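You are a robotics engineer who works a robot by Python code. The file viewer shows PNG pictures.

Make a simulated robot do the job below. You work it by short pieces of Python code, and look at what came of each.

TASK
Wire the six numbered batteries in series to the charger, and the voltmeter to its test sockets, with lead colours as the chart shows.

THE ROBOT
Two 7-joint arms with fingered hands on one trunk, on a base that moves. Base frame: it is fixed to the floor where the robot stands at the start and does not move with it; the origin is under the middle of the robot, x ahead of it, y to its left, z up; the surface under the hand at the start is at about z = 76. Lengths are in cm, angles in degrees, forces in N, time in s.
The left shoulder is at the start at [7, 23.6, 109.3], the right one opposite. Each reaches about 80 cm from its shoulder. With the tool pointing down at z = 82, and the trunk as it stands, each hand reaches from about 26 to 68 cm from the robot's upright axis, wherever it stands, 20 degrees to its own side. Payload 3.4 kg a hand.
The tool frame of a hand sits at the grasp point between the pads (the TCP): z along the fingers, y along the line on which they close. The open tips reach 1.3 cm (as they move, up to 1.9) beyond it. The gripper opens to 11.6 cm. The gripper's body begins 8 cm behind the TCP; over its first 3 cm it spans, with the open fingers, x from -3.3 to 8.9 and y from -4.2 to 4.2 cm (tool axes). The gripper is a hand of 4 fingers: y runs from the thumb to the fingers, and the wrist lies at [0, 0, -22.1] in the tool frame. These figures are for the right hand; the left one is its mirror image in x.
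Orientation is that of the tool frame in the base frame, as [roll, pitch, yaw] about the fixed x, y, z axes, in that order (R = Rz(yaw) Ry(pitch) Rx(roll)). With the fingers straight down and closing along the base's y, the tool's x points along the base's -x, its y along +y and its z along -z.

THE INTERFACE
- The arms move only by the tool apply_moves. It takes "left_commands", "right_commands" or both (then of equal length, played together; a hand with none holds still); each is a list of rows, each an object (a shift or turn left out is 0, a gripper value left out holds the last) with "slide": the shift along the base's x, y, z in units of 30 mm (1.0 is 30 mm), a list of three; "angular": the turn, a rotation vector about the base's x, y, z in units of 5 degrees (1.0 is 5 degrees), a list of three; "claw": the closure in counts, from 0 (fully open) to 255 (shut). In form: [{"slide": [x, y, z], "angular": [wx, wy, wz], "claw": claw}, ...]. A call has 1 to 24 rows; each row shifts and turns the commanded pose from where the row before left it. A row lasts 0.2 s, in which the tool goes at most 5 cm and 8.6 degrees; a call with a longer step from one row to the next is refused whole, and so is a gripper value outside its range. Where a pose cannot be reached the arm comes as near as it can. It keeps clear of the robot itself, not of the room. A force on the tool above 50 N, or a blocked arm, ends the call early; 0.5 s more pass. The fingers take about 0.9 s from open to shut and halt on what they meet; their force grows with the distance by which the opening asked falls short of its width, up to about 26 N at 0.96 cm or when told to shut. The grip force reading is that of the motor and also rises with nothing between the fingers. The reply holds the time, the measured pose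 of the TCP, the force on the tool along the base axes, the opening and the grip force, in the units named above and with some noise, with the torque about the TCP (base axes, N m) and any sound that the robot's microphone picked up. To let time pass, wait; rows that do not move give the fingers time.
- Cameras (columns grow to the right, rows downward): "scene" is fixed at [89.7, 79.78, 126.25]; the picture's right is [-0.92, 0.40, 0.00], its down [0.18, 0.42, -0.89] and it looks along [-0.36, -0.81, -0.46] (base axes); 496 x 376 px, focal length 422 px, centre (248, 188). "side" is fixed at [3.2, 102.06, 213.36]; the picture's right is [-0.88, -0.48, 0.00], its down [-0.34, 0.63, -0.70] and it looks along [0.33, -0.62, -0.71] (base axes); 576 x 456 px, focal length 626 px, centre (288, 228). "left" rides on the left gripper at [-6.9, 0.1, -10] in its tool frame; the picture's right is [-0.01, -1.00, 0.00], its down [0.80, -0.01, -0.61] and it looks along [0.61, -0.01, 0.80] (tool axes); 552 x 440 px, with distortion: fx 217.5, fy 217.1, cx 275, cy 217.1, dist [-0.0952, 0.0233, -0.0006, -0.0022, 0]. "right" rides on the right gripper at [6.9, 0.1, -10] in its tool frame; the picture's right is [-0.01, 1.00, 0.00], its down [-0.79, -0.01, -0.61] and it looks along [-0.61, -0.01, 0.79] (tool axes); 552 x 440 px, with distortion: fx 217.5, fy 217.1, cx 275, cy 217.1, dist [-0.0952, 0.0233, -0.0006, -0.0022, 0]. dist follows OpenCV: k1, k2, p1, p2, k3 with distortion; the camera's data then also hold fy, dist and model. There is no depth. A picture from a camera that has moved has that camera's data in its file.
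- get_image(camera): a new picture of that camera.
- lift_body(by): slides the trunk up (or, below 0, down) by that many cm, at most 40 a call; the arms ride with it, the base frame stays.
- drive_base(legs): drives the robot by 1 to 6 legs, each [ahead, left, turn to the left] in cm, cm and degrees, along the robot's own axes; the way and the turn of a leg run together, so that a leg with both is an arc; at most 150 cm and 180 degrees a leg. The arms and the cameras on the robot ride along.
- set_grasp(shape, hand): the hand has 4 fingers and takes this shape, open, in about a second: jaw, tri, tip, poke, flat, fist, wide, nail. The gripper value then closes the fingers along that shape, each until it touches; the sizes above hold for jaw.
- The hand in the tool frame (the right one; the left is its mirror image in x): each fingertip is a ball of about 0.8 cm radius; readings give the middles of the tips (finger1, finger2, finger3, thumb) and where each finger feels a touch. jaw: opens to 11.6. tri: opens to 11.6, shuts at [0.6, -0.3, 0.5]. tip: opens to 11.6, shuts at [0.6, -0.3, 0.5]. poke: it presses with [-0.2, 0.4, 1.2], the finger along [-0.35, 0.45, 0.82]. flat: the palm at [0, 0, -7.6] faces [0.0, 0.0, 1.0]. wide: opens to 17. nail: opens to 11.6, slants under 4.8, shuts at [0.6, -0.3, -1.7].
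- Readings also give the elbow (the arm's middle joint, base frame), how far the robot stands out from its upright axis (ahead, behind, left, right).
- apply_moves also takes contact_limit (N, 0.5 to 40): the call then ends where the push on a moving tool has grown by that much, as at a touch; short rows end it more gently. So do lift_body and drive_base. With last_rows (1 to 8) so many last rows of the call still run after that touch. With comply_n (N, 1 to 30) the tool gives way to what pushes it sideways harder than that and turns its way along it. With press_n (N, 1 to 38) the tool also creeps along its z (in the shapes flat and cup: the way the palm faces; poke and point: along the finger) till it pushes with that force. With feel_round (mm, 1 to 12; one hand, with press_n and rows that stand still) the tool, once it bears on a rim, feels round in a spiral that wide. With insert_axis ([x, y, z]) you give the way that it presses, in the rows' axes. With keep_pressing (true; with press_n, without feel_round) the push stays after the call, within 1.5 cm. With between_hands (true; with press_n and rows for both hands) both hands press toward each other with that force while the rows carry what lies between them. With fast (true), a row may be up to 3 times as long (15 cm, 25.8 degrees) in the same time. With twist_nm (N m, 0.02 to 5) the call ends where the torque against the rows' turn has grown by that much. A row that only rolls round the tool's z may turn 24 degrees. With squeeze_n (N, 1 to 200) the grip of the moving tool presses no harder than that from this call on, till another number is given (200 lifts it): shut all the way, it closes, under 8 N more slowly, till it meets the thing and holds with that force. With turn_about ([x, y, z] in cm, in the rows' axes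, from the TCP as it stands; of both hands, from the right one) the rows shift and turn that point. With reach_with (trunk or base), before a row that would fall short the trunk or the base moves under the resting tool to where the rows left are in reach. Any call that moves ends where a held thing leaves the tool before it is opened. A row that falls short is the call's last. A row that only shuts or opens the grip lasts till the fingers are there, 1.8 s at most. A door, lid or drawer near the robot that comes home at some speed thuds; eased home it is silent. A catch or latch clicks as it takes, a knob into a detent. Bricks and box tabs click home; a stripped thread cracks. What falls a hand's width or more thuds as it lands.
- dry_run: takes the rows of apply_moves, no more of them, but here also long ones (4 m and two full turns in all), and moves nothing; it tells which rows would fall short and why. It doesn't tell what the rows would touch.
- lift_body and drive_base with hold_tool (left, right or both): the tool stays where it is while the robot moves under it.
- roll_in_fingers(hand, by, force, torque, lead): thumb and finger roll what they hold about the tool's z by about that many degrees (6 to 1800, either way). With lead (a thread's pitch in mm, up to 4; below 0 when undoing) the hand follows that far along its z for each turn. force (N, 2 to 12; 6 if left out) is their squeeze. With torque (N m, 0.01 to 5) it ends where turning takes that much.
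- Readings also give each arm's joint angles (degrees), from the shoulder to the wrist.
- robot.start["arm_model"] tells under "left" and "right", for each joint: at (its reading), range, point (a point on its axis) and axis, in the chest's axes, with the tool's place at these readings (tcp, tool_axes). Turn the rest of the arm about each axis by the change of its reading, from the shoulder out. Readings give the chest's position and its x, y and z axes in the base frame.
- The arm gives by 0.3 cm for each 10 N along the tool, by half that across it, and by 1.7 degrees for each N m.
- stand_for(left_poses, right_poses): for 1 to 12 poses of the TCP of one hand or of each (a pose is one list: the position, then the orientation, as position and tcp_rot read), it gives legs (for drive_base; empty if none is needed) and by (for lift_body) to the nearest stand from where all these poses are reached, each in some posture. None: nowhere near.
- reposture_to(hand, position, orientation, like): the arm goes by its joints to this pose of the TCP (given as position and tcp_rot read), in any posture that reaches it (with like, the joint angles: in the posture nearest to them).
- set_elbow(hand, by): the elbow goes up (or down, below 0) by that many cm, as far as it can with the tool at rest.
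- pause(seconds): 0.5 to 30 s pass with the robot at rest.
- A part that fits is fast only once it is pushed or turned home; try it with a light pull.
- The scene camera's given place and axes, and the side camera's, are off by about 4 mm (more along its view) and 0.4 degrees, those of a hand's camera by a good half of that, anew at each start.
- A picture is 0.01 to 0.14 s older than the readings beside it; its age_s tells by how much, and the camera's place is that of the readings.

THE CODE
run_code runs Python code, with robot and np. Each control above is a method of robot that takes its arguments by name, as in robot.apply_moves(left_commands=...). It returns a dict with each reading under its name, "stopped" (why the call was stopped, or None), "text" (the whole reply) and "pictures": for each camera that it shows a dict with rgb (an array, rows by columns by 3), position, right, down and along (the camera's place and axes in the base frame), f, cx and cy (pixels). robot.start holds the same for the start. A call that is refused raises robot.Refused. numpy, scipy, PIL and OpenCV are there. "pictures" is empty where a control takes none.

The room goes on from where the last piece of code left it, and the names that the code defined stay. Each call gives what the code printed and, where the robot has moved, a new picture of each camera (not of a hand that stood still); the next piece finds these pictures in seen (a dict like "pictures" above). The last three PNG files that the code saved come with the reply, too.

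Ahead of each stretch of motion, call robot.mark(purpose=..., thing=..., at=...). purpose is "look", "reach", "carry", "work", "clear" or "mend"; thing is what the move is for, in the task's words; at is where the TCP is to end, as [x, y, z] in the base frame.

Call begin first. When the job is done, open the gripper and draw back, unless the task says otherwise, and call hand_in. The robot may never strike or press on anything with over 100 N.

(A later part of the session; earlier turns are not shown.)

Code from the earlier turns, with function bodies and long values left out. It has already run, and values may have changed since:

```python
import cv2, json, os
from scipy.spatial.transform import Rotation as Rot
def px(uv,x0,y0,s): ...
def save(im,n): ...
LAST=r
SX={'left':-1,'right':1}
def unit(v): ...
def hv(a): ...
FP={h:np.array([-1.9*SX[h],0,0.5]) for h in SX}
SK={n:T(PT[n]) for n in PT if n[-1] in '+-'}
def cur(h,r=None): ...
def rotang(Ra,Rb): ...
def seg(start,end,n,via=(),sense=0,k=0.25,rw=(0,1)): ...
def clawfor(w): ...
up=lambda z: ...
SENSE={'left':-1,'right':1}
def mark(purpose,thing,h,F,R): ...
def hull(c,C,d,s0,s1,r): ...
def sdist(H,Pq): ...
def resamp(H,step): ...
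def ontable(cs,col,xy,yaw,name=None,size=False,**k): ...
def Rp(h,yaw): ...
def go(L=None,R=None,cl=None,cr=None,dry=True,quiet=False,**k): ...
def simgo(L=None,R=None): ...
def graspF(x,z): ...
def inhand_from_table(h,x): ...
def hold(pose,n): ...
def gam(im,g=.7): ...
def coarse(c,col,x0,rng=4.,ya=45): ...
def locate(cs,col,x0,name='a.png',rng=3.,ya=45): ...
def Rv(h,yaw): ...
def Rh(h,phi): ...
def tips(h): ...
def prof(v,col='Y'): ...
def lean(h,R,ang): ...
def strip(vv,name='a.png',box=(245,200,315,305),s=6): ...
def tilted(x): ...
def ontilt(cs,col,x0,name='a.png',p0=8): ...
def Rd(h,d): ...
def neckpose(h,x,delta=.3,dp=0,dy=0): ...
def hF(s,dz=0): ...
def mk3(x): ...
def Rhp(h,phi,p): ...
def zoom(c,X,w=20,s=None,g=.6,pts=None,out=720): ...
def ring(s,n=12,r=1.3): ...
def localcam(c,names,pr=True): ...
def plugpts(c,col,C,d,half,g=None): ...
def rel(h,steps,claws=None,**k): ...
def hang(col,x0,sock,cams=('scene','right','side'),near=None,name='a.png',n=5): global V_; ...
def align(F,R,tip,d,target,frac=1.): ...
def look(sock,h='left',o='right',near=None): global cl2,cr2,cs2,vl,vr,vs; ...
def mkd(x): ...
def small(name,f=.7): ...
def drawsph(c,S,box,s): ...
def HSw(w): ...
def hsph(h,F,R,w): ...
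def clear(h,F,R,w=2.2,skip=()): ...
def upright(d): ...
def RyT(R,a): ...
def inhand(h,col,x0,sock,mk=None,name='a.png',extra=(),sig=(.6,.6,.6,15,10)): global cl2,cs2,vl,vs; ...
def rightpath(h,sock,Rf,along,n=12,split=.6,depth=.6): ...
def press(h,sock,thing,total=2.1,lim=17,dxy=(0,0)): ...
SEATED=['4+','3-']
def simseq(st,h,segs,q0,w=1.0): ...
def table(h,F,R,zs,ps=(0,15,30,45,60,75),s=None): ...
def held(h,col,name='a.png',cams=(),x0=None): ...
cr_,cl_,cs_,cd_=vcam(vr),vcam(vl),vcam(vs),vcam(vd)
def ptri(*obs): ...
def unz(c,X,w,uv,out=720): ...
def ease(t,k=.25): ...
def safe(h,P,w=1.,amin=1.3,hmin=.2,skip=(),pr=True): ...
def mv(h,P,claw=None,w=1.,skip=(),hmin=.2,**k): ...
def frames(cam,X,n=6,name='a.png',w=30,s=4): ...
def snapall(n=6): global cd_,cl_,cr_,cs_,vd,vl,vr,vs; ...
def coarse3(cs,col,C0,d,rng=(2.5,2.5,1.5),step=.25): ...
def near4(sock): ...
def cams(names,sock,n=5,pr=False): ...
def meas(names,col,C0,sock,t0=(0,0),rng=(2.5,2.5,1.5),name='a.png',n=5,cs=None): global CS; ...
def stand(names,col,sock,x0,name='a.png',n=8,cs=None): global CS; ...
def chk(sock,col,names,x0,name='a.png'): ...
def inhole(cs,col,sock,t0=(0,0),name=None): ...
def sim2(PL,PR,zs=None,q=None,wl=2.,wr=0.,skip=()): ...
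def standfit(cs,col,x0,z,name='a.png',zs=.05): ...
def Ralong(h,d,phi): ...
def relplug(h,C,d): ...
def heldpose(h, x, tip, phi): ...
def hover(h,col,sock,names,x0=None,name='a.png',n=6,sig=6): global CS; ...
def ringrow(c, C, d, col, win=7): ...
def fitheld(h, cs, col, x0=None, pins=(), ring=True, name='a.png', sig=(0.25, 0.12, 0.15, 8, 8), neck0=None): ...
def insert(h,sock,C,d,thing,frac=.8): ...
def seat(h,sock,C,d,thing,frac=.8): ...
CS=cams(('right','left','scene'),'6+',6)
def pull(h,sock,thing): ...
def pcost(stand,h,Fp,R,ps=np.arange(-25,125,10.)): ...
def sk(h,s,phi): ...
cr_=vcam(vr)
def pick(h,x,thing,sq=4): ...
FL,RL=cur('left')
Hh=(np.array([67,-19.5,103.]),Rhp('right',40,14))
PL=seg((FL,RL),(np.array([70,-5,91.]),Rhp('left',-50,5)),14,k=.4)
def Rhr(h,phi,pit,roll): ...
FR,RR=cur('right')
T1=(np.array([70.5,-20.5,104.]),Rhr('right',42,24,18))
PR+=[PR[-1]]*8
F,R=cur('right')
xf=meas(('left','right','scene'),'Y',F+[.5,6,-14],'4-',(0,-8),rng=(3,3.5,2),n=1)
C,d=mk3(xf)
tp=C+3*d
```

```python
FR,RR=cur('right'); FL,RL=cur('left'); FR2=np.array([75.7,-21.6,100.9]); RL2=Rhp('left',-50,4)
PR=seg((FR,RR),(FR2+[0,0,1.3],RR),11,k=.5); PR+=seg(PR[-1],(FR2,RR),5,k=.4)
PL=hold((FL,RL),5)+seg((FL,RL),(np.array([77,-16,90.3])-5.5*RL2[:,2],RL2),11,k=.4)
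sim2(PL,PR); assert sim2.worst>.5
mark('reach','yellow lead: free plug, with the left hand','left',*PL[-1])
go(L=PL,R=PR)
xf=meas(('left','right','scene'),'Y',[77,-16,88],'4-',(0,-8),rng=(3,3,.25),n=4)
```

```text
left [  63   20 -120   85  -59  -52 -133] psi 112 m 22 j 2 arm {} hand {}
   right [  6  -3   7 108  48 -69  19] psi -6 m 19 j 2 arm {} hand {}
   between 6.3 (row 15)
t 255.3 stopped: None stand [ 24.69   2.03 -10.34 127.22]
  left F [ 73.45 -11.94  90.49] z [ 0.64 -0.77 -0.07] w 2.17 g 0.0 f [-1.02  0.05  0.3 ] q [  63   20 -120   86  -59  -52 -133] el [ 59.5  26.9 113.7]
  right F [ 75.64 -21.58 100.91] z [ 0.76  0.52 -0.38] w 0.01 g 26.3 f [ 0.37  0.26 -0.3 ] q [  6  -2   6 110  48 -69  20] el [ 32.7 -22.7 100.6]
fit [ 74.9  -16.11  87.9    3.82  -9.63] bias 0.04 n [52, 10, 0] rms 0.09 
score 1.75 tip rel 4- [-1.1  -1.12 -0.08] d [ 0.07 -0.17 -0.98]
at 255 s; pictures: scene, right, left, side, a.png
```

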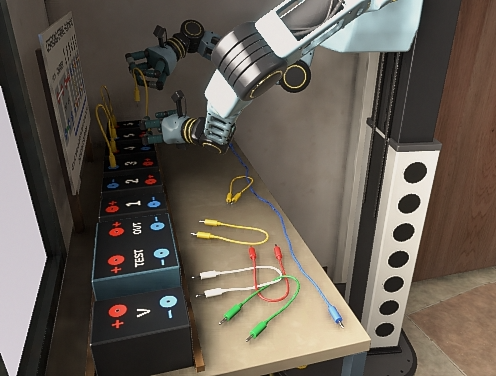

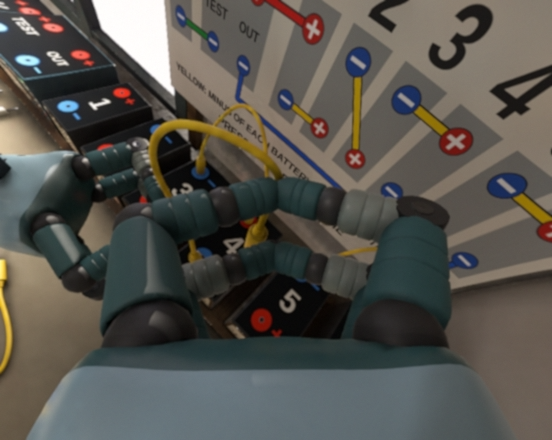

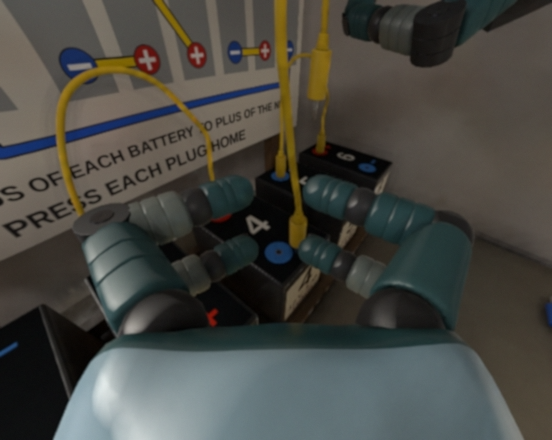

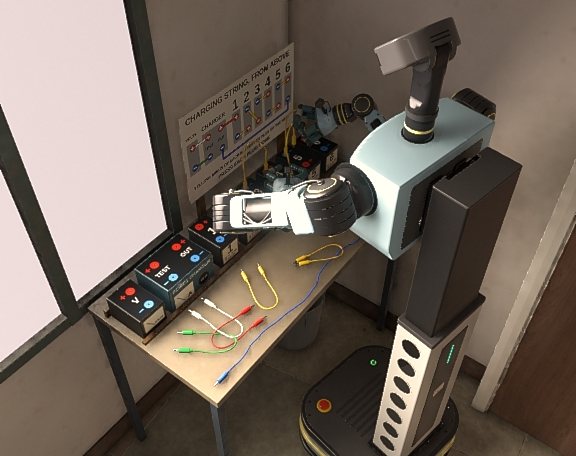

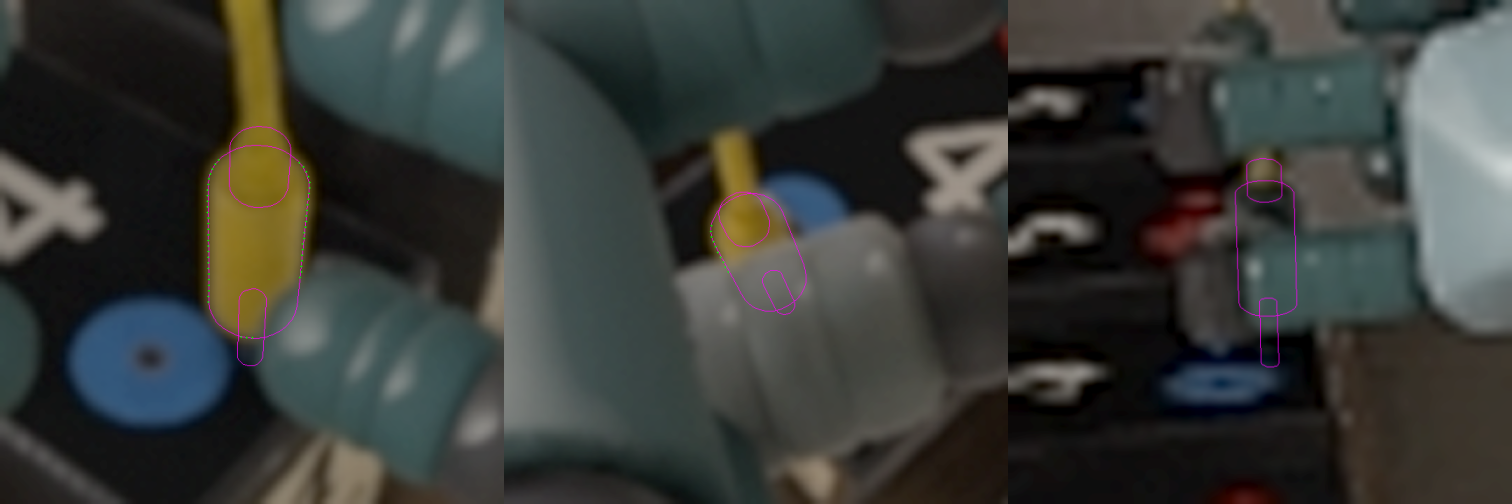

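```python
C,d=standfit(CS[:2],'Y',[75.1,-16.6,4,-9],85.03,name=None)
def around(h,C,d,phi,thing,back=1.9,n=6,extra=0,other=None,w=None):
    F,R=cur(h); dd=unit(d+extra*np.r_[d[:2],0]); Rg=Ralong(h,dd,phi); Fg=C-2.25*d-.08*Rg[:,2]
    P=seg((F,R),(Fg,Rg),n,via=[Fg-back*1.6*Rg[:,2],Fg-back*Rg[:,2]],k=.5,rw=(0,.6))
    o='right' if h=='left' else 'left'
    sim2(*((P,[cur(o)]) if h=='left' else ([cur(o)],P)),wl=2 if h=='left' else 0,wr=2 if h=='right' else 0); assert sim2.worst>.3
    mark('reach',thing,h,Fg,Rg); go(**{h[0].upper():P,'c'+h[0]:w and clawfor(w)}); v=relplug(h,C,d)
    return np.array([(C-cur(h)[0])@d,v[1],v[2],*(57.3*(cur(h)[1].T@d)[1:])])
xh=around('left',C,d,-50,'yellow lead: free plug, with the left hand',n=8,extra=.15)
CS=cams(('left',),'4-',6,True); xh,C,d=fitheld('left',CS,'Y',xh,sig=(.2,.3,.2,4,3)); print(C+3*d)
```

```text
fit [ 75.11 -16.63  84.96   4.01  -9.65] bias 0.02 n [54, 10] rms 0.11 
   left [  54    6 -120   59  -75  -63 -113] psi 112 m 26 j 7 arm {} hand {'boxes': 2.5}
   right [  6  -2   6 109  48 -69  20] psi -5 m 20 j 0 arm {} hand {}
   between 5.1 (row 7)
t 257.3 stopped: None stand [ 24.67   1.99 -10.34 127.22]
  left F [ 74.73 -15.79  90.24] z [ 0.64 -0.74  0.2 ] w 2.17 g 0.0 f [-0.11 -0.62 -0.9 ] q [  53    6 -119   60  -75  -63 -114] el [ 56.5  20.6 109.8]
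axis in hand y 0.04 z -0.03 along 2.36 d [ 1.    0.01 -0.03]
  local shifts [[1.26, -1.69]]
held [ 2.35  0.12  0.03 -0.25 -2.7  -0.11] n [93] rms 0.15 ring 4.0
[ 75.12 -16.6   84.96]
at 257 s; pictures: scene, left, side, a.png
```

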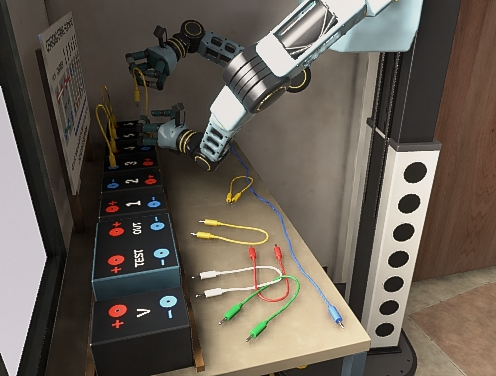

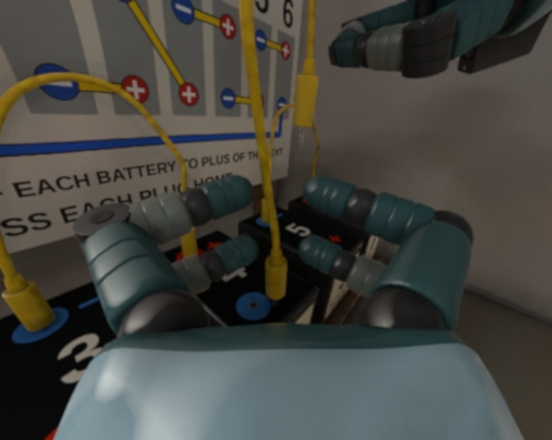

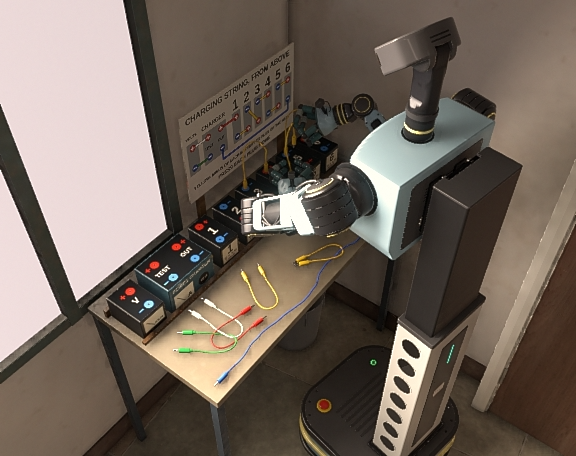

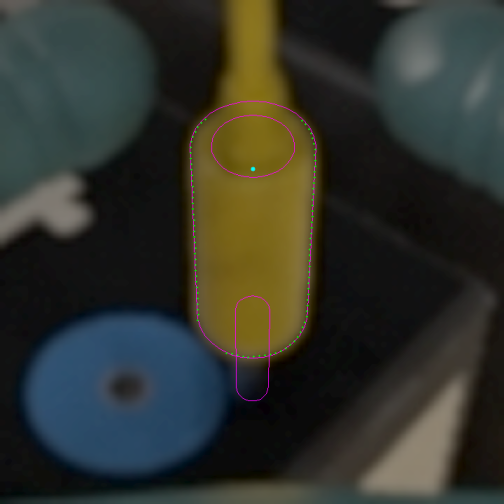

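```python
def shut(h,xh):
    F,R=cur(h); sx=-SX[h]; dv=R@np.array([sx*np.clip(xh[0]-2.25,-.25,.25),np.clip(xh[1],-.4,.4),np.clip(xh[2]-.08,-.4,.4)])
    rel(h,[dv,[0,0,0],[0,0,0],[0,0,0]],claws=[None,255,255,255],squeeze_n=200); tips(h)
    t=[p for p in (LAST.get(h+'_touch') or [None]*4)[1:3] if p is not None]
    return len(t)==2 and abs(np.mean([p[2] for p in t])+1.75)<.3
def tohold(x): return np.array([x[0],x[1]+x[0]*x[3]/57.3,x[2]+x[0]*x[4]/57.3,x[3],x[4]])
ok=shut('left',xh); print(ok); assert ok
CS=cams(('left',),'4-',5); xh,C,d=fitheld('left',CS,'Y',[2.25,0,.1,0,-2],name=None)
FL,RL=cur('left'); FR,RR=cur('right')
HL=heldpose('left',tohold(xh),SK['4-']+[0,0,.8],-45)
PL=seg((FL,RL),HL,10,via=[FL+[0,0,1.5]],k=.4)
PR=seg((FR,RR),(np.array([73.5,-27.5,99.]),Rhp('right',20,8)),10,k=.4)
sim2(PL,PR,wl=0); assert sim2.worst>.3
mark('carry','yellow lead: plug to socket 4-','left',*HL)
go(L=PL,R=PR); tips('left')
CS=cams(('left','scene'),'4-',6); xh,C,d=fitheld('left',CS[:1],'Y',xh); print(C+3*d-SK['4-'],d)
def pinview(c,C,d,sock,name='b.png',w=12): im,o=zoom(c,SK[sock]+[0,0,2],w,g=.55,pts=[C+1.4*d,C+2.2*d,C+3*d,SK[sock]]); print(o); save(im,name)
pinview(CS[1],C,d,'4-')
```

```text
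t 259.3 stopped: None stand [ 24.68   1.99 -10.34 127.22]
  left F [ 74.81 -15.57  90.16] z [ 0.64 -0.74  0.2 ] w 0.0 g 14.1 f [-0.19 -0.11 -0.04] q [  53    6 -119   60  -75  -63 -114] el [ 56.5  20.9 109.6]
    left_touch : [None, [2.05, 0.19, -1.76], [2.03, -0.35, -1.65], None]
   tips [[-1.87, 0.63, -1.85], [1.91, 0.77, -1.83], [1.85, -0.81, -1.79], [-1.9, -0.38, -1.93]] touch [None, [2.05, 0.19, -1.76], [2.03, -0.35, -1.65], None]
True
held [ 2.29 -0.03  0.12 -8.01 -2.31 -0.14] n [76] rms 0.11 ring 5.1
   left [  58   10 -117   71  -60  -56 -138] psi 110 m 28 j 4 arm {} hand {'boxes': 2.5}
   right [ -3 -11  19 109  62 -56  20] psi -18 m 11 j 2 arm {} hand {}
   between 4.9 (row 3)
t 261.8 stopped: None stand [ 24.8    2.   -10.34 127.36]
  left F [ 75.95 -15.44  91.04] z [ 0.7  -0.71  0.04] w 0.0 g 11.8 f [ 0.12 -0.79  0.  ] q [  57   10 -116   71  -62  -56 -139] el [ 57.9  22.4 111.5]
  right F [ 73.6  -27.63  99.02] z [ 0.93  0.33 -0.14] w 0.01 g 25.6 f [0.17 0.93 0.1 ] q [ -4  -9  18 109  63 -54  21] el [ 28.4 -19.4 100.2]
    left_touch : [None, [2.0, 0.19, -1.47], [2.0, -0.26, -1.57], None]
   tips [[-1.83, 0.67, -1.74], [1.9, 0.79, -1.64], [1.95, -0.98, -1.64], [-1.9, -0.38, -1.93]] touch [None, [2.0, 0.19, -1.47], [2.0, -0.26, -1.57], None]
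held [ 2.14 -0.03  0.19 -5.29 -4.19 -0.11] n [66] rms 0.11 ring 5.8
[-0.1   0.17  0.88] [ 0.01  0.05 -1.  ]
(132, 129, 30)
at 262 s; pictures: scene, right, left, side, a.png, b.png
```

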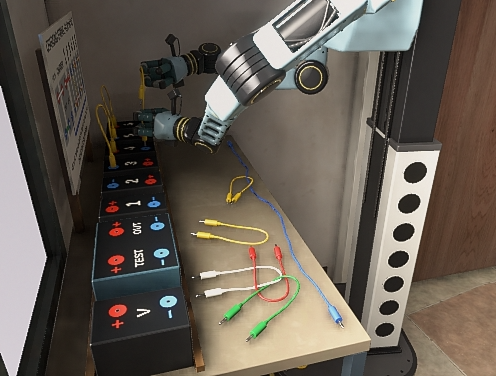

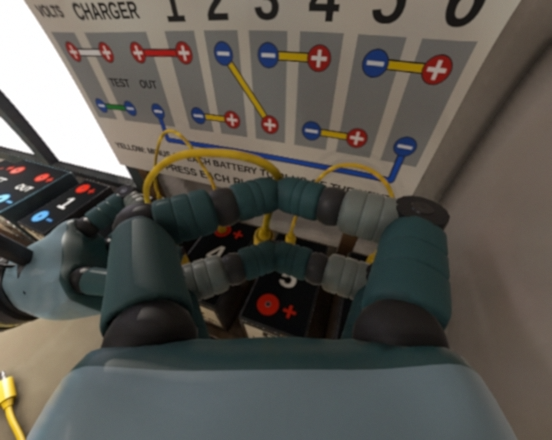

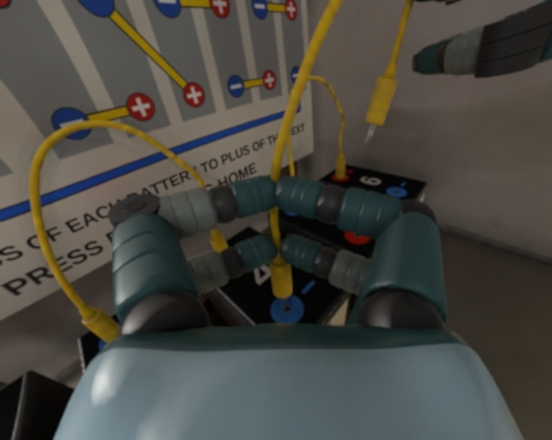

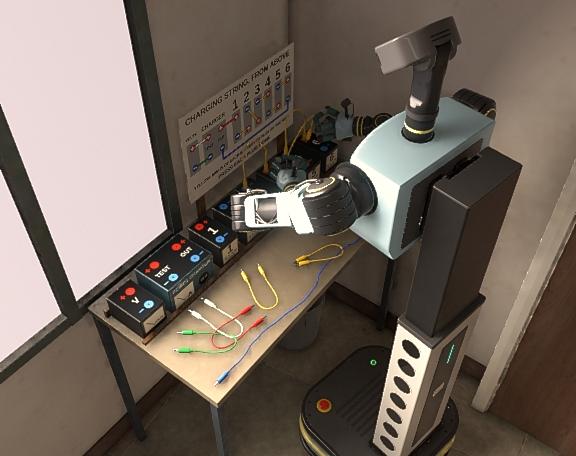

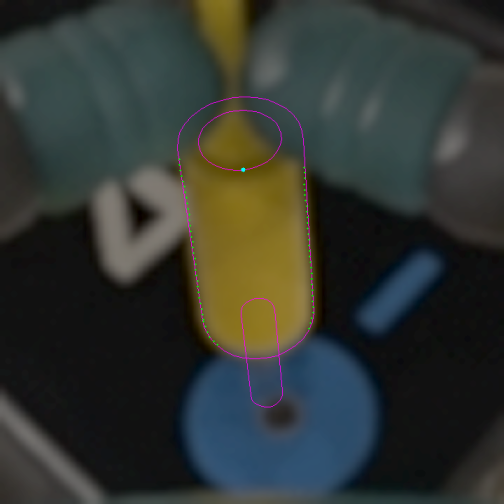

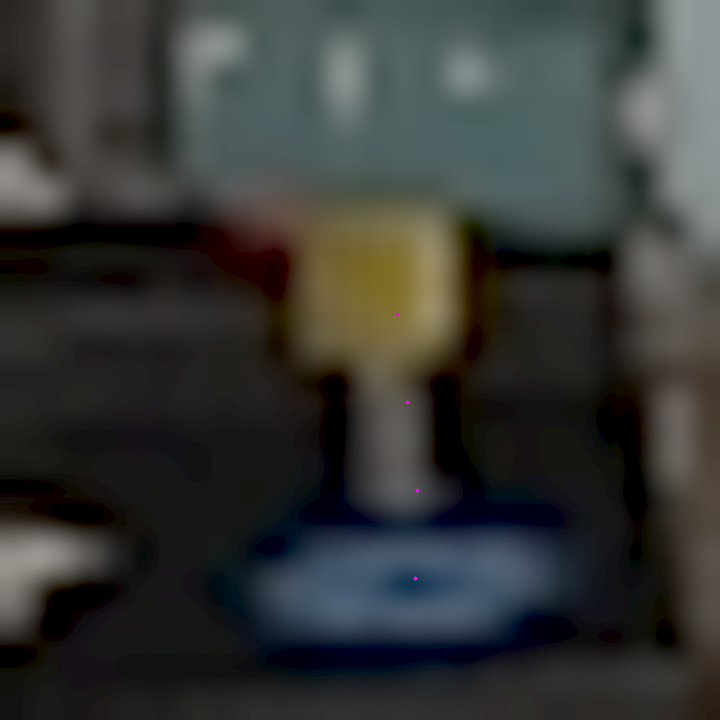

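```python
xh,C,d=fitheld('left',CS,'Y',xh,pins=[(CS[1],px((392,450),132,129,30))],name=None); print(C+3*d-SK['4-'],d)
def press(h,sock,thing,total=2.1,lim=22,dxy=(0,0)):
    F,R=cur(h); mark('work',thing+': press plug home in '+sock,h,SK[sock]+[0,0,3.6],R)
    n=int(np.ceil(total/.35)); st=[[0,0,-total/n] for _ in range(n)]; st[0][:2]=dxy
    r=rel(h,st+[[0,0,0]],claws=[255]+[None]*n,contact_limit=lim,squeeze_n=200); tips(h)
    return 'snap' in str(r.get('heard'))
def seat(h,sock,C,d,thing,frac=.8):
    dep=insert(h,sock,C,d,thing,frac)
    if dep<.4: return False
    ok=press(h,sock,thing,total=min(2.6,3.0-dep))
    if ok:
        pull(h,sock,thing)
        if sock not in SEATED: SEATED.append(sock)
    return ok
print(seat('left','4-',C,d,'yellow lead'))
look('4-')
```

```text
held [ 2.29 -0.03  0.31 -4.95 -4.08 -0.08] n [65, 12] rms 0.13 ring 5.8
[0.01 0.11 0.73] [ 0.01  0.06 -1.  ]
t 264.0 stopped: stopped in row 7 (left hand): the force on the tool changed by as much as was asked; the commanded pose now lies on the row's line, as far along as the tool got stand [ 24.83   1.97 -10.34 127.35]
  left F [ 76.29 -15.23  89.6 ] z [ 0.7  -0.71  0.06] w 0.0 g 19.8 f [ 0.75  0.41 -1.  ] q [  55    9 -116   66  -65  -57 -133] el [ 57.   21.7 110.6]
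    left_touch : [None, [2.06, 0.21, -1.72], [1.99, -0.31, -1.55], None]
    stopped in row 7 (left hand) : the force on the tool changed by as much as was asked; the commanded pose now lies on the row's line, as far along as the tool got
pin depth 0.71
t 266.2 stopped: stopped in row 8 (left hand): the force on the tool changed by as much as was asked; the commanded pose now lies on the row's line, as far along as the tool got stand [ 24.49   2.19 -10.34 127.38]
  left F [ 76.19 -15.37  88.58] z [ 0.7  -0.71  0.05] w 0.0 g 26.6 f [-2.84  0.8   6.9 ] q [  54    7 -117   62  -66  -56 -131] el [ 56.4  20.9 109.8]
    left_touch : [None, [1.85, 0.2, -1.56], [2.05, -0.46, -1.49], None]
    heard : snap
    stopped in row 8 (left hand) : the force on the tool changed by as much as was asked; the commanded pose now lies on the row's line, as far along as the tool got
   tips [[-1.92, 0.59, -1.81], [1.98, 0.7, -1.65], [1.87, -0.83, -1.75], [-1.9, -0.38, -1.93]] touch [None, [1.85, 0.2, -1.56], [2.05, -0.46, -1.49], None]
t 267.4 stopped: None stand [ 24.74   1.91 -10.34 127.39]
  left F [ 76.26 -15.24  88.81] z [ 0.71 -0.71  0.06] w 0.0 g 26.2 f [-1.95  0.48 -4.92] q [  54    7 -116   63  -66  -56 -132] el [ 56.7  21.1 110.3]
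    left_touch : [None, [2.06, 0.17, -1.68], [2.1, -0.25, -1.68], None]
   tips [[-1.92, 0.59, -1.81], [1.98, 0.7, -1.65], [1.87, -0.83, -1.75], [-1.9, -0.38, -1.93]] touch [None, [2.06, 0.17, -1.68], [2.1, -0.25, -1.68], None]
True
  local shifts [[-1.23, 0.98], [-0.99, 0.52]]
  local shifts [[-0.16, 0.59], [-0.45, -0.53]]
at 267 s; pictures: scene, left, side, b.png
```

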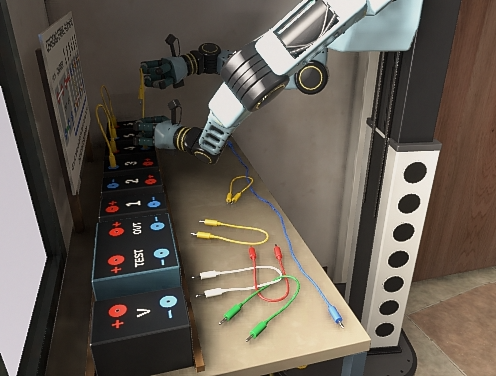

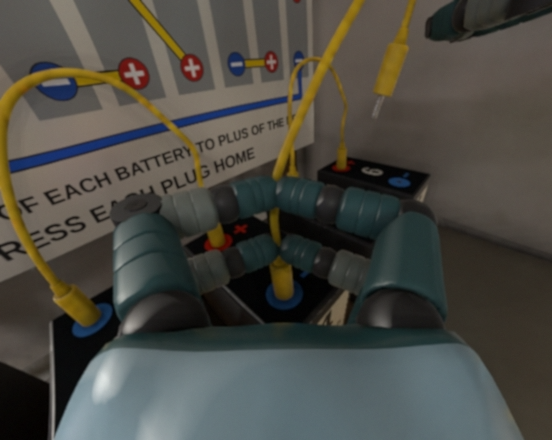

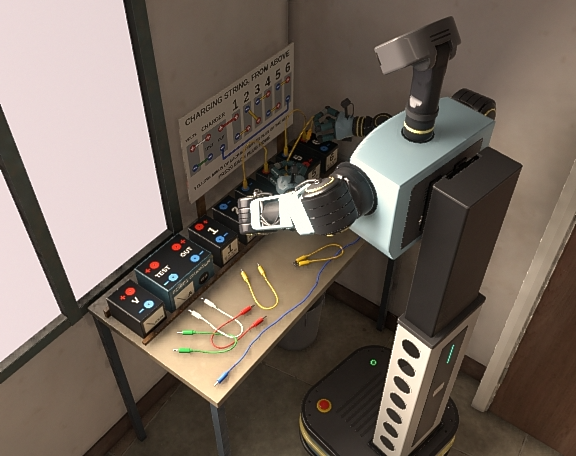

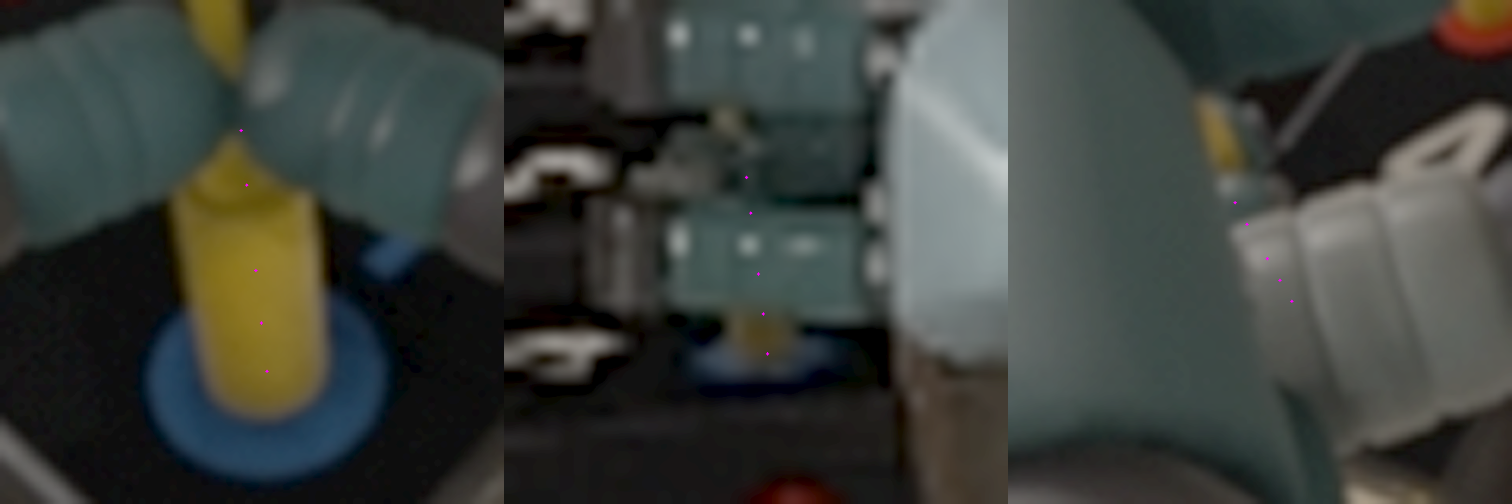

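```python
FR,RR=cur('right')
xa=meas(('left','scene','side'),'Y',FR+[2,1.5,-2.2],'5+',(5,5),rng=(1.5,1.5,1))
C,d=mk3(xa); v=relplug('right',C,d); print(C+3*d-FR)
```

```text
fit [ 75.61 -25.9   96.79   9.67   9.03] bias -0.30 n [129, 25, 12] rms 0.24 
score 1.87 tip rel 5+ [-0.06  0.23  8.83] d [ 0.16  0.15 -0.97]
axis in hand y -0.54 z 1.76 along 2.76 d [-0.93 -0.09  0.35]
[ 2.49  2.02 -5.17]
at 267 s; pictures: a.png
```

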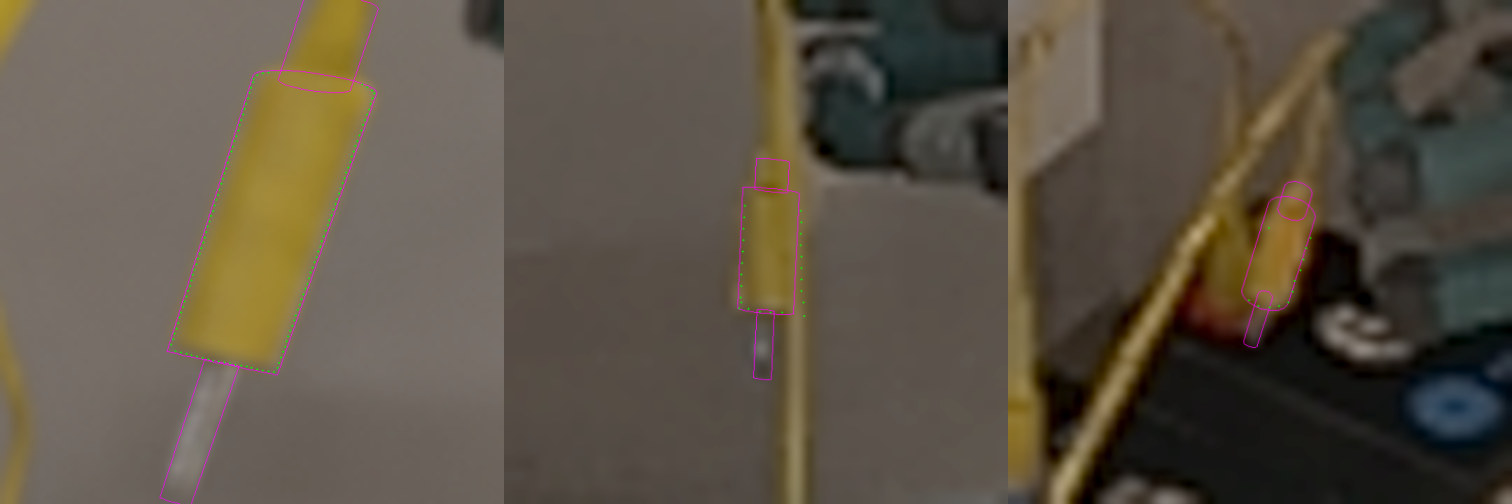

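```python
FL,RL=cur('left'); tipA=C+3*d
PL=hold((FL,RL),2)+seg((FL,RL),(np.array([69,-9.5,91.]),Rhp('left',-58,8)),9,via=[FL-4*RL[:,2]+[0,0,.5]],k=.4)
A1=align(FR,RR,tipA,d,SK['5+']+[0,0,1.3],.8)
PR=hold((FR,RR),4)+seg((FR,RR),A1,10,k=.4)
sim2(PL,PR,wl=2.); assert sim2.worst>.3
mark('carry','yellow lead: let go at 4-, other plug to 5+','right',*A1)
go(L=PL,R=PR,cl=clawfor(2.2))
xa=meas(('left','side','right'),'Y',SK['5+']+[0,0,4.3],'5+',(2,2),rng=(2,2,1))
```

```text
left [  66   28 -123   97  -63  -47 -134] psi 113 m 23 j 6 arm {} hand {'boxes': 2.3, '4-': 0.4}
   right [ -3  -9  16 100  54 -51  17] psi -15 m 13 j 1 arm {} hand {}
   between 7.5 (row 0)
t 272.2 stopped: None stand [ 24.71   2.12 -10.34 127.36]
  left F [68.92 -9.64 91.36] z [ 0.53 -0.84 -0.13] w 2.19 g 0.1 f [ 0.07 -0.49 -0.6 ] q [  64   29 -121   98  -63  -46 -136] el [ 58.9  30.8 114.9]
  right F [ 74.12 -27.07  91.98] z [ 0.9   0.31 -0.3 ] w 0.01 g 26.4 f [-0.61  0.01  0.4 ] q [ -3  -8  15 101  56 -50  18] el [ 28.8 -19.6 100.2]
fit [ 76.06 -25.41  89.56   4.55   7.7 ] bias -0.11 n [62, 18, 41] rms 0.21 
score 2.24 tip rel 5+ [0.13 0.66 1.55] d [ 0.08  0.13 -0.99]
at 272 s; pictures: scene, right, left, side, a.png
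```

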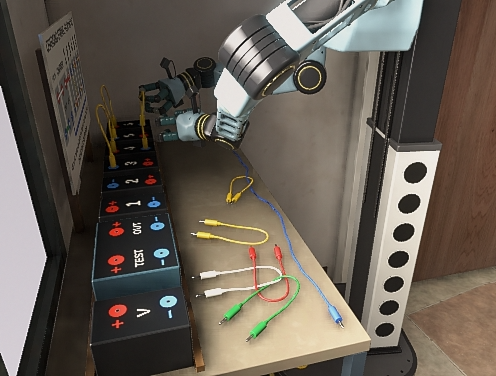

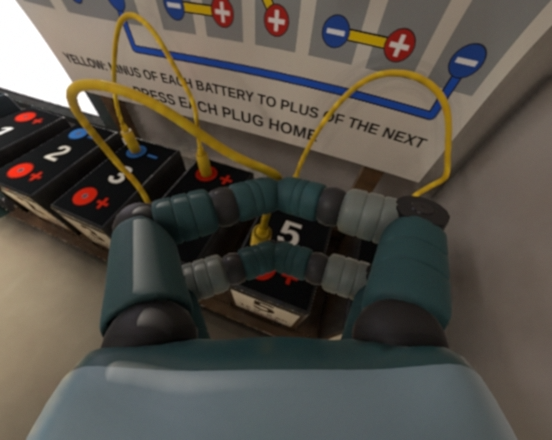

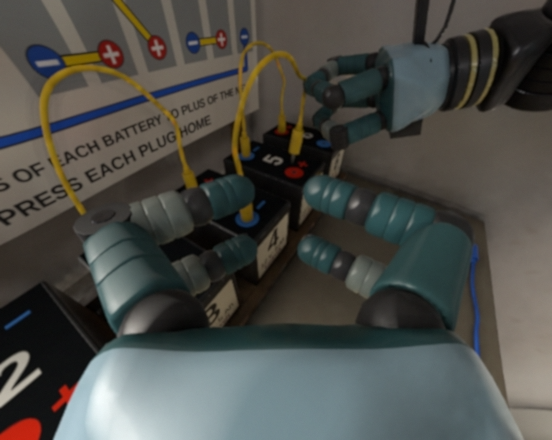

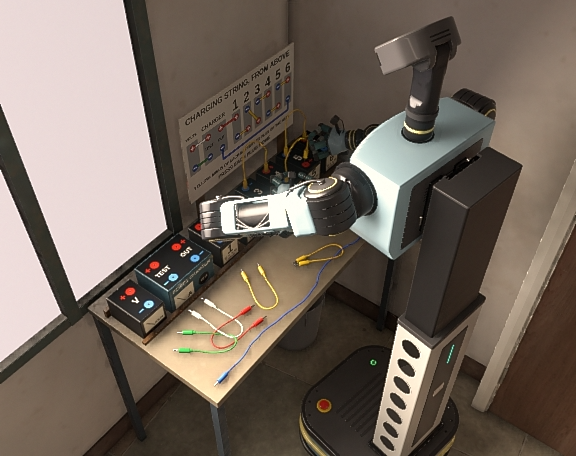

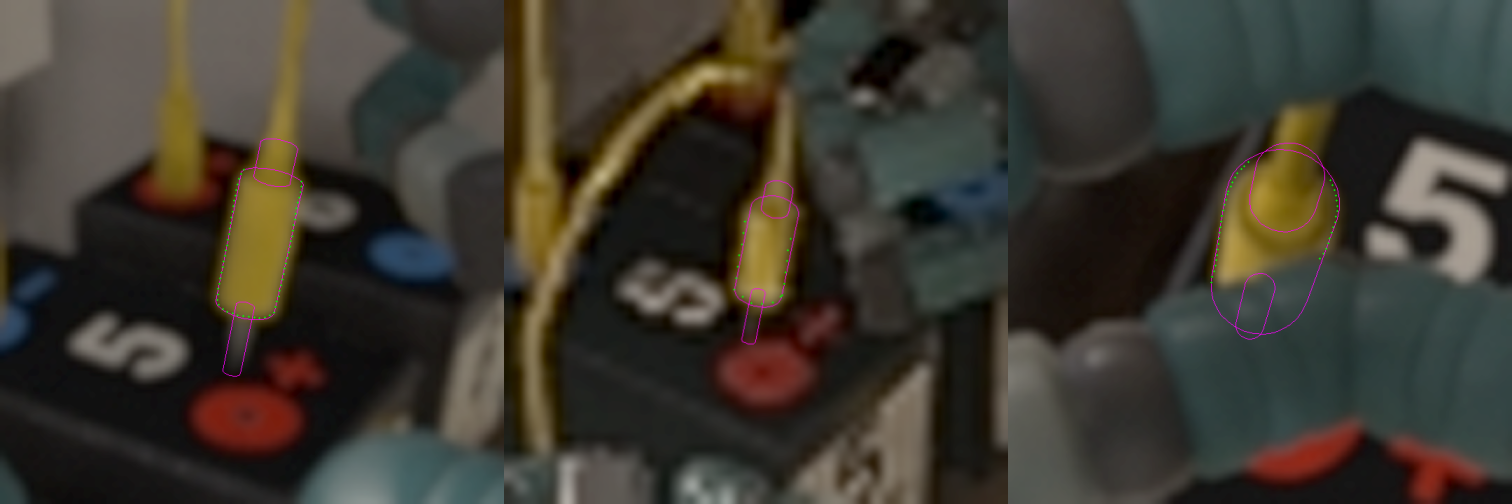

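```python
C,d=mk3(xa); FR,RR=cur('right'); A1=align(FR,RR,C+3*d,d,SK['5+']+[0,0,.35],.5)
mv('right',seg((FR,RR),A1,4,k=.4)+[A1])
xa=meas(('left','side','right'),'Y',SK['5+']+[-.15,-.25,3.35],'5+',(3,5),rng=(1,1,.5),n=8)
```

```text
sim q [ -3  -8  15  99  51 -50  18] m 15 j 1 arm {} hand {} other 10.0
t 273.4 stopped: None stand [ 24.71   2.12 -10.34 127.36]
  right F [ 74.34 -27.31  91.01] z [ 0.89  0.29 -0.35] w 0.01 g 26.4 f [-0.37 -0.26 -0.4 ] q [ -3  -7  14 100  51 -50  19] el [ 28.8 -20.2  99.7]
fit [ 76.17 -25.72  88.42   3.17   5.57] bias -0.06 n [59, 16, 44] rms 0.13 
score 2.50 tip rel 5+ [0.17 0.24 0.41] d [ 0.05  0.1  -0.99]
at 273 s; pictures: scene, right, side, a.png
```

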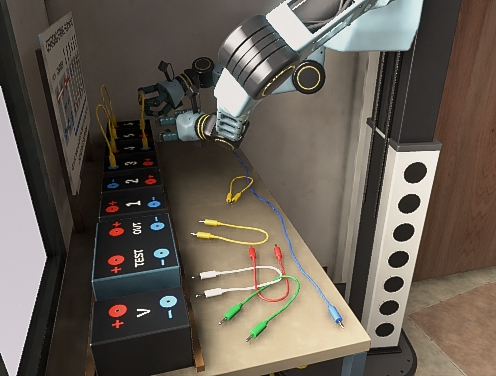

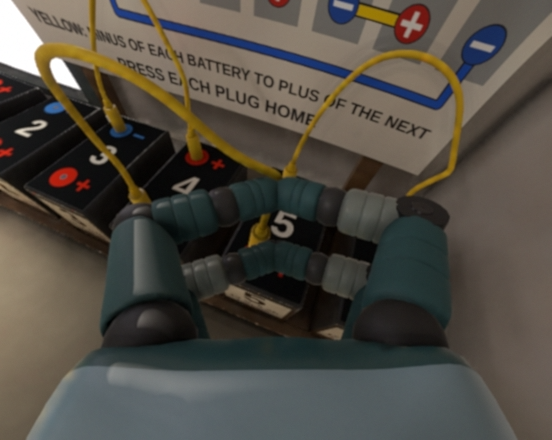

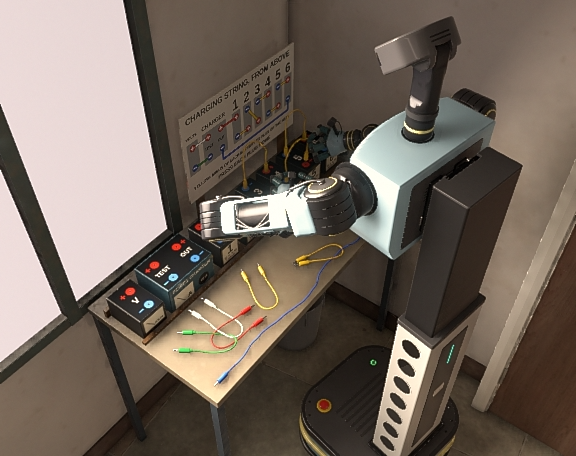

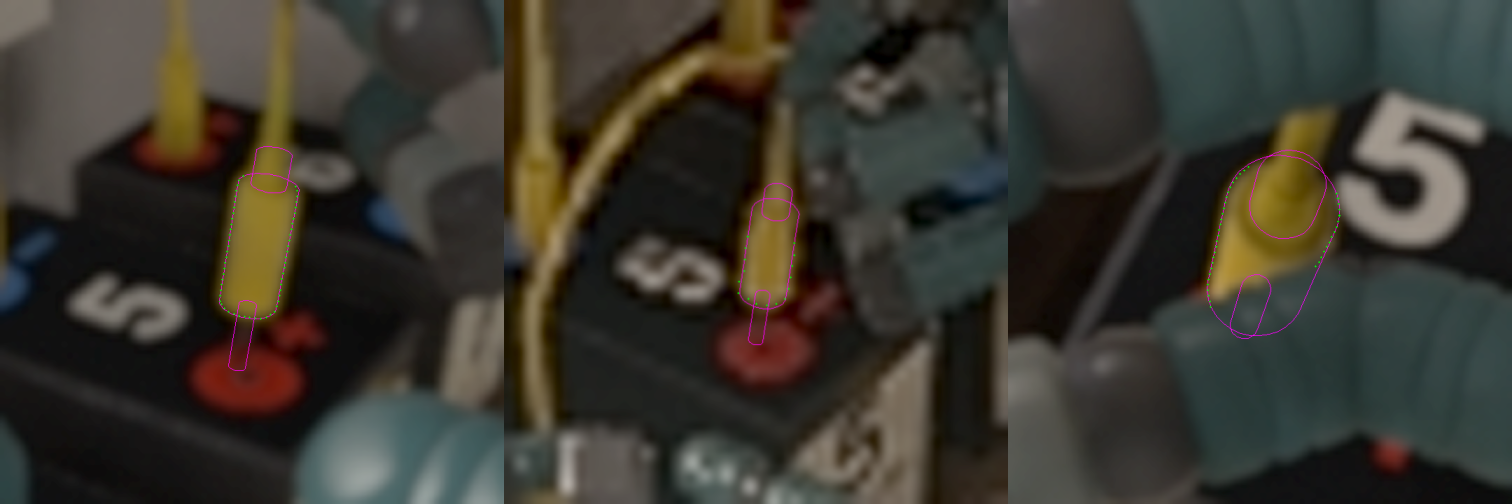

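```python
F,R=cur('right'); mark('work','yellow lead: put pin into 5+','right',F+[.1,.2,-1.3],R)
rel('right',[[-.09,-.13,-.05],[-.09,-.12,-.1],[0,0,-.2],[0,0,-.25],[.05,.08,-.2],[.1,.17,-.2],[.1,.17,-.2],[0,0,-.15]],contact_limit=3)
CS=cams(('left','side','right'),'5+',6)
xi=inhole(CS,'Y','5+',(2,3),'a.png'); small('a.png')
xa=meas(None,'Y',SK['5+']+[0,0,2.4],'5+',(2,3),rng=(.75,.75,.75),cs=CS,name=None)
```

```text
t 275.6 stopped: None stand [ 24.69   2.13 -10.34 127.36]
  right F [ 74.51 -27.29  89.53] z [ 0.89  0.29 -0.35] w 0.01 g 25.9 f [ 0.91 -0.68  2.4 ] q [ -3  -7  14  97  53 -48  16] el [ 28.9 -20.2  99.9]
fit [ 5.16  3.82  0.37 -0.2   0.15] bias -0.03 n [58, 17, 29] rms 0.27 
fit [ 75.66 -25.61  87.58   8.69   0.88] bias -0.06 n [56, 16, 35] rms 0.14 
score 2.31 tip rel 5+ [-0.06  0.11 -0.43] d [ 0.15  0.02 -0.99]
at 276 s; pictures: scene, right, side, a.png
```

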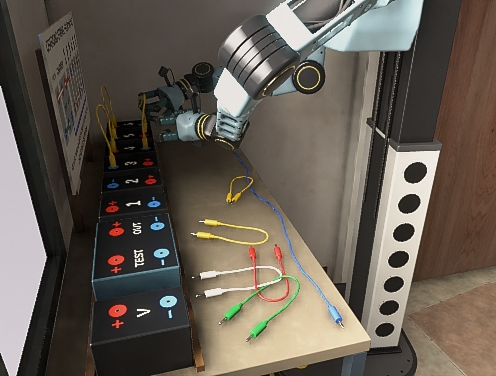

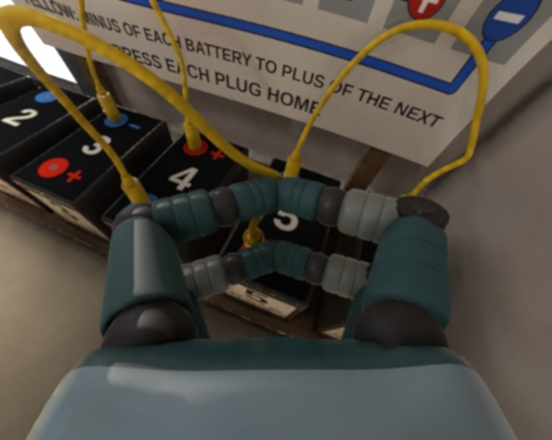

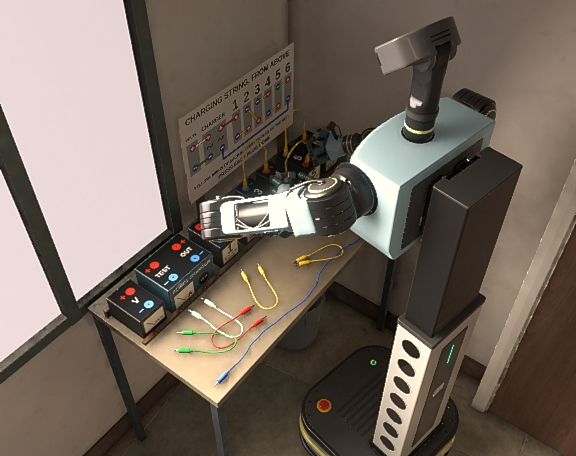

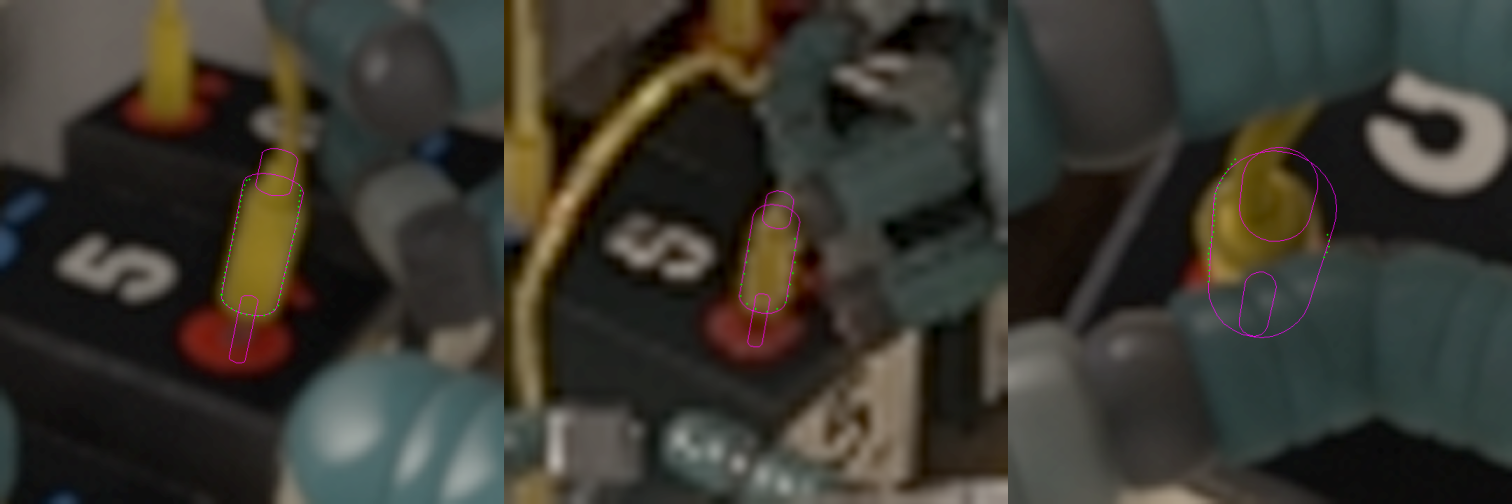

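```python
import inspect,time
snapall()
save(gam(cl_['rgb'],.7),'a.png'); save(gam(cr_['rgb'],.7),'b.png'); save(cv2.resize(gam(cs_['rgb'],.7),None,fx=2,fy=2,interpolation=cv2.INTER_CUBIC),'c.png')
for h in('left','right'): print(h,cur(h)[0],cur(h)[1][:,2],LAST[h+'_width'])
tips('right')
```

```text
left [68.92 -9.64 91.36] [ 0.53 -0.84 -0.13] 2.19
right [ 74.51 -27.29  89.53] [ 0.89  0.29 -0.35] 0.01
   tips [[1.85, 0.67, -1.75], [-1.86, 0.41, -2.0], [-1.94, -0.48, -1.91], [1.98, -0.37, -1.78]] touch None
at 280 s; pictures: a.png, b.png, c.png
```

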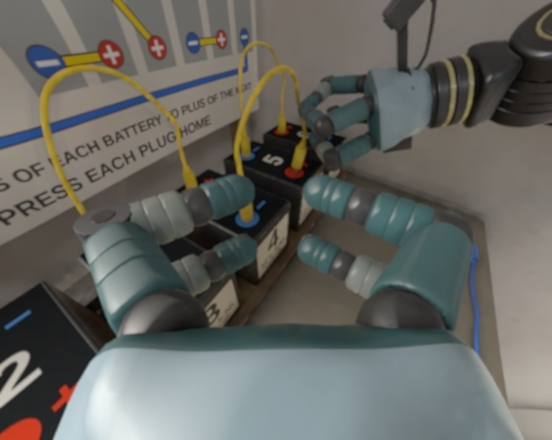

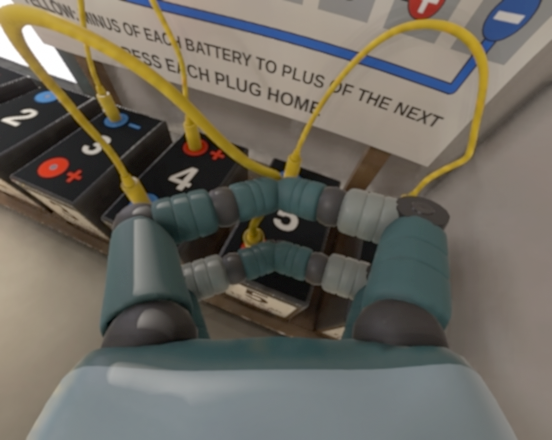

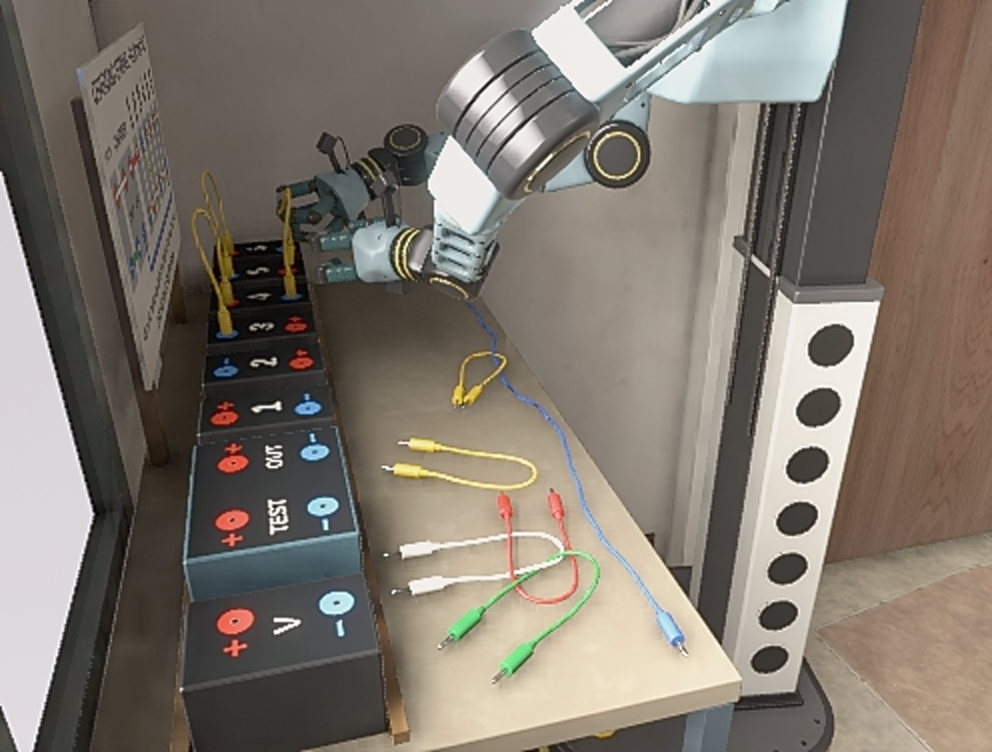

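```python
h='right'; F,R=cur(h); print(FP,SK['5+'])
U=F+R@np.array([3.8,0,0]); print('upper',U,'R',R)
CS=cams(['right','left'],'5+',5)
x=inhole(CS,'Y','5+',(8,1),name='a.png'); small('a.png')
im,o=zoom(cr_,U,60,g=.6,pts=[U,F]); im2,o2=zoom(cl_,U-[0,0,2],45,g=.6,pts=[U,F]); save(cv2.resize(np.hstack([im,im2]),None,fx=.8,fy=.8),'b.png')
```

```text
{'left': array([ 1.9,  0. , -1.8]), 'right': array([-1.9,  0. , -1.8])} [ 76.17 -25.67  85.04]
upper [ 75.62 -26.4   93.06] R [[ 0.29  0.35  0.89]
 [ 0.23 -0.93  0.29]
 [ 0.93  0.12 -0.35]]
fit [11.06 -0.04  0.48 -0.03 -0.05] bias -0.01 n [30, 55] rms 0.12
at 282 s; pictures: a.png, b.png
```

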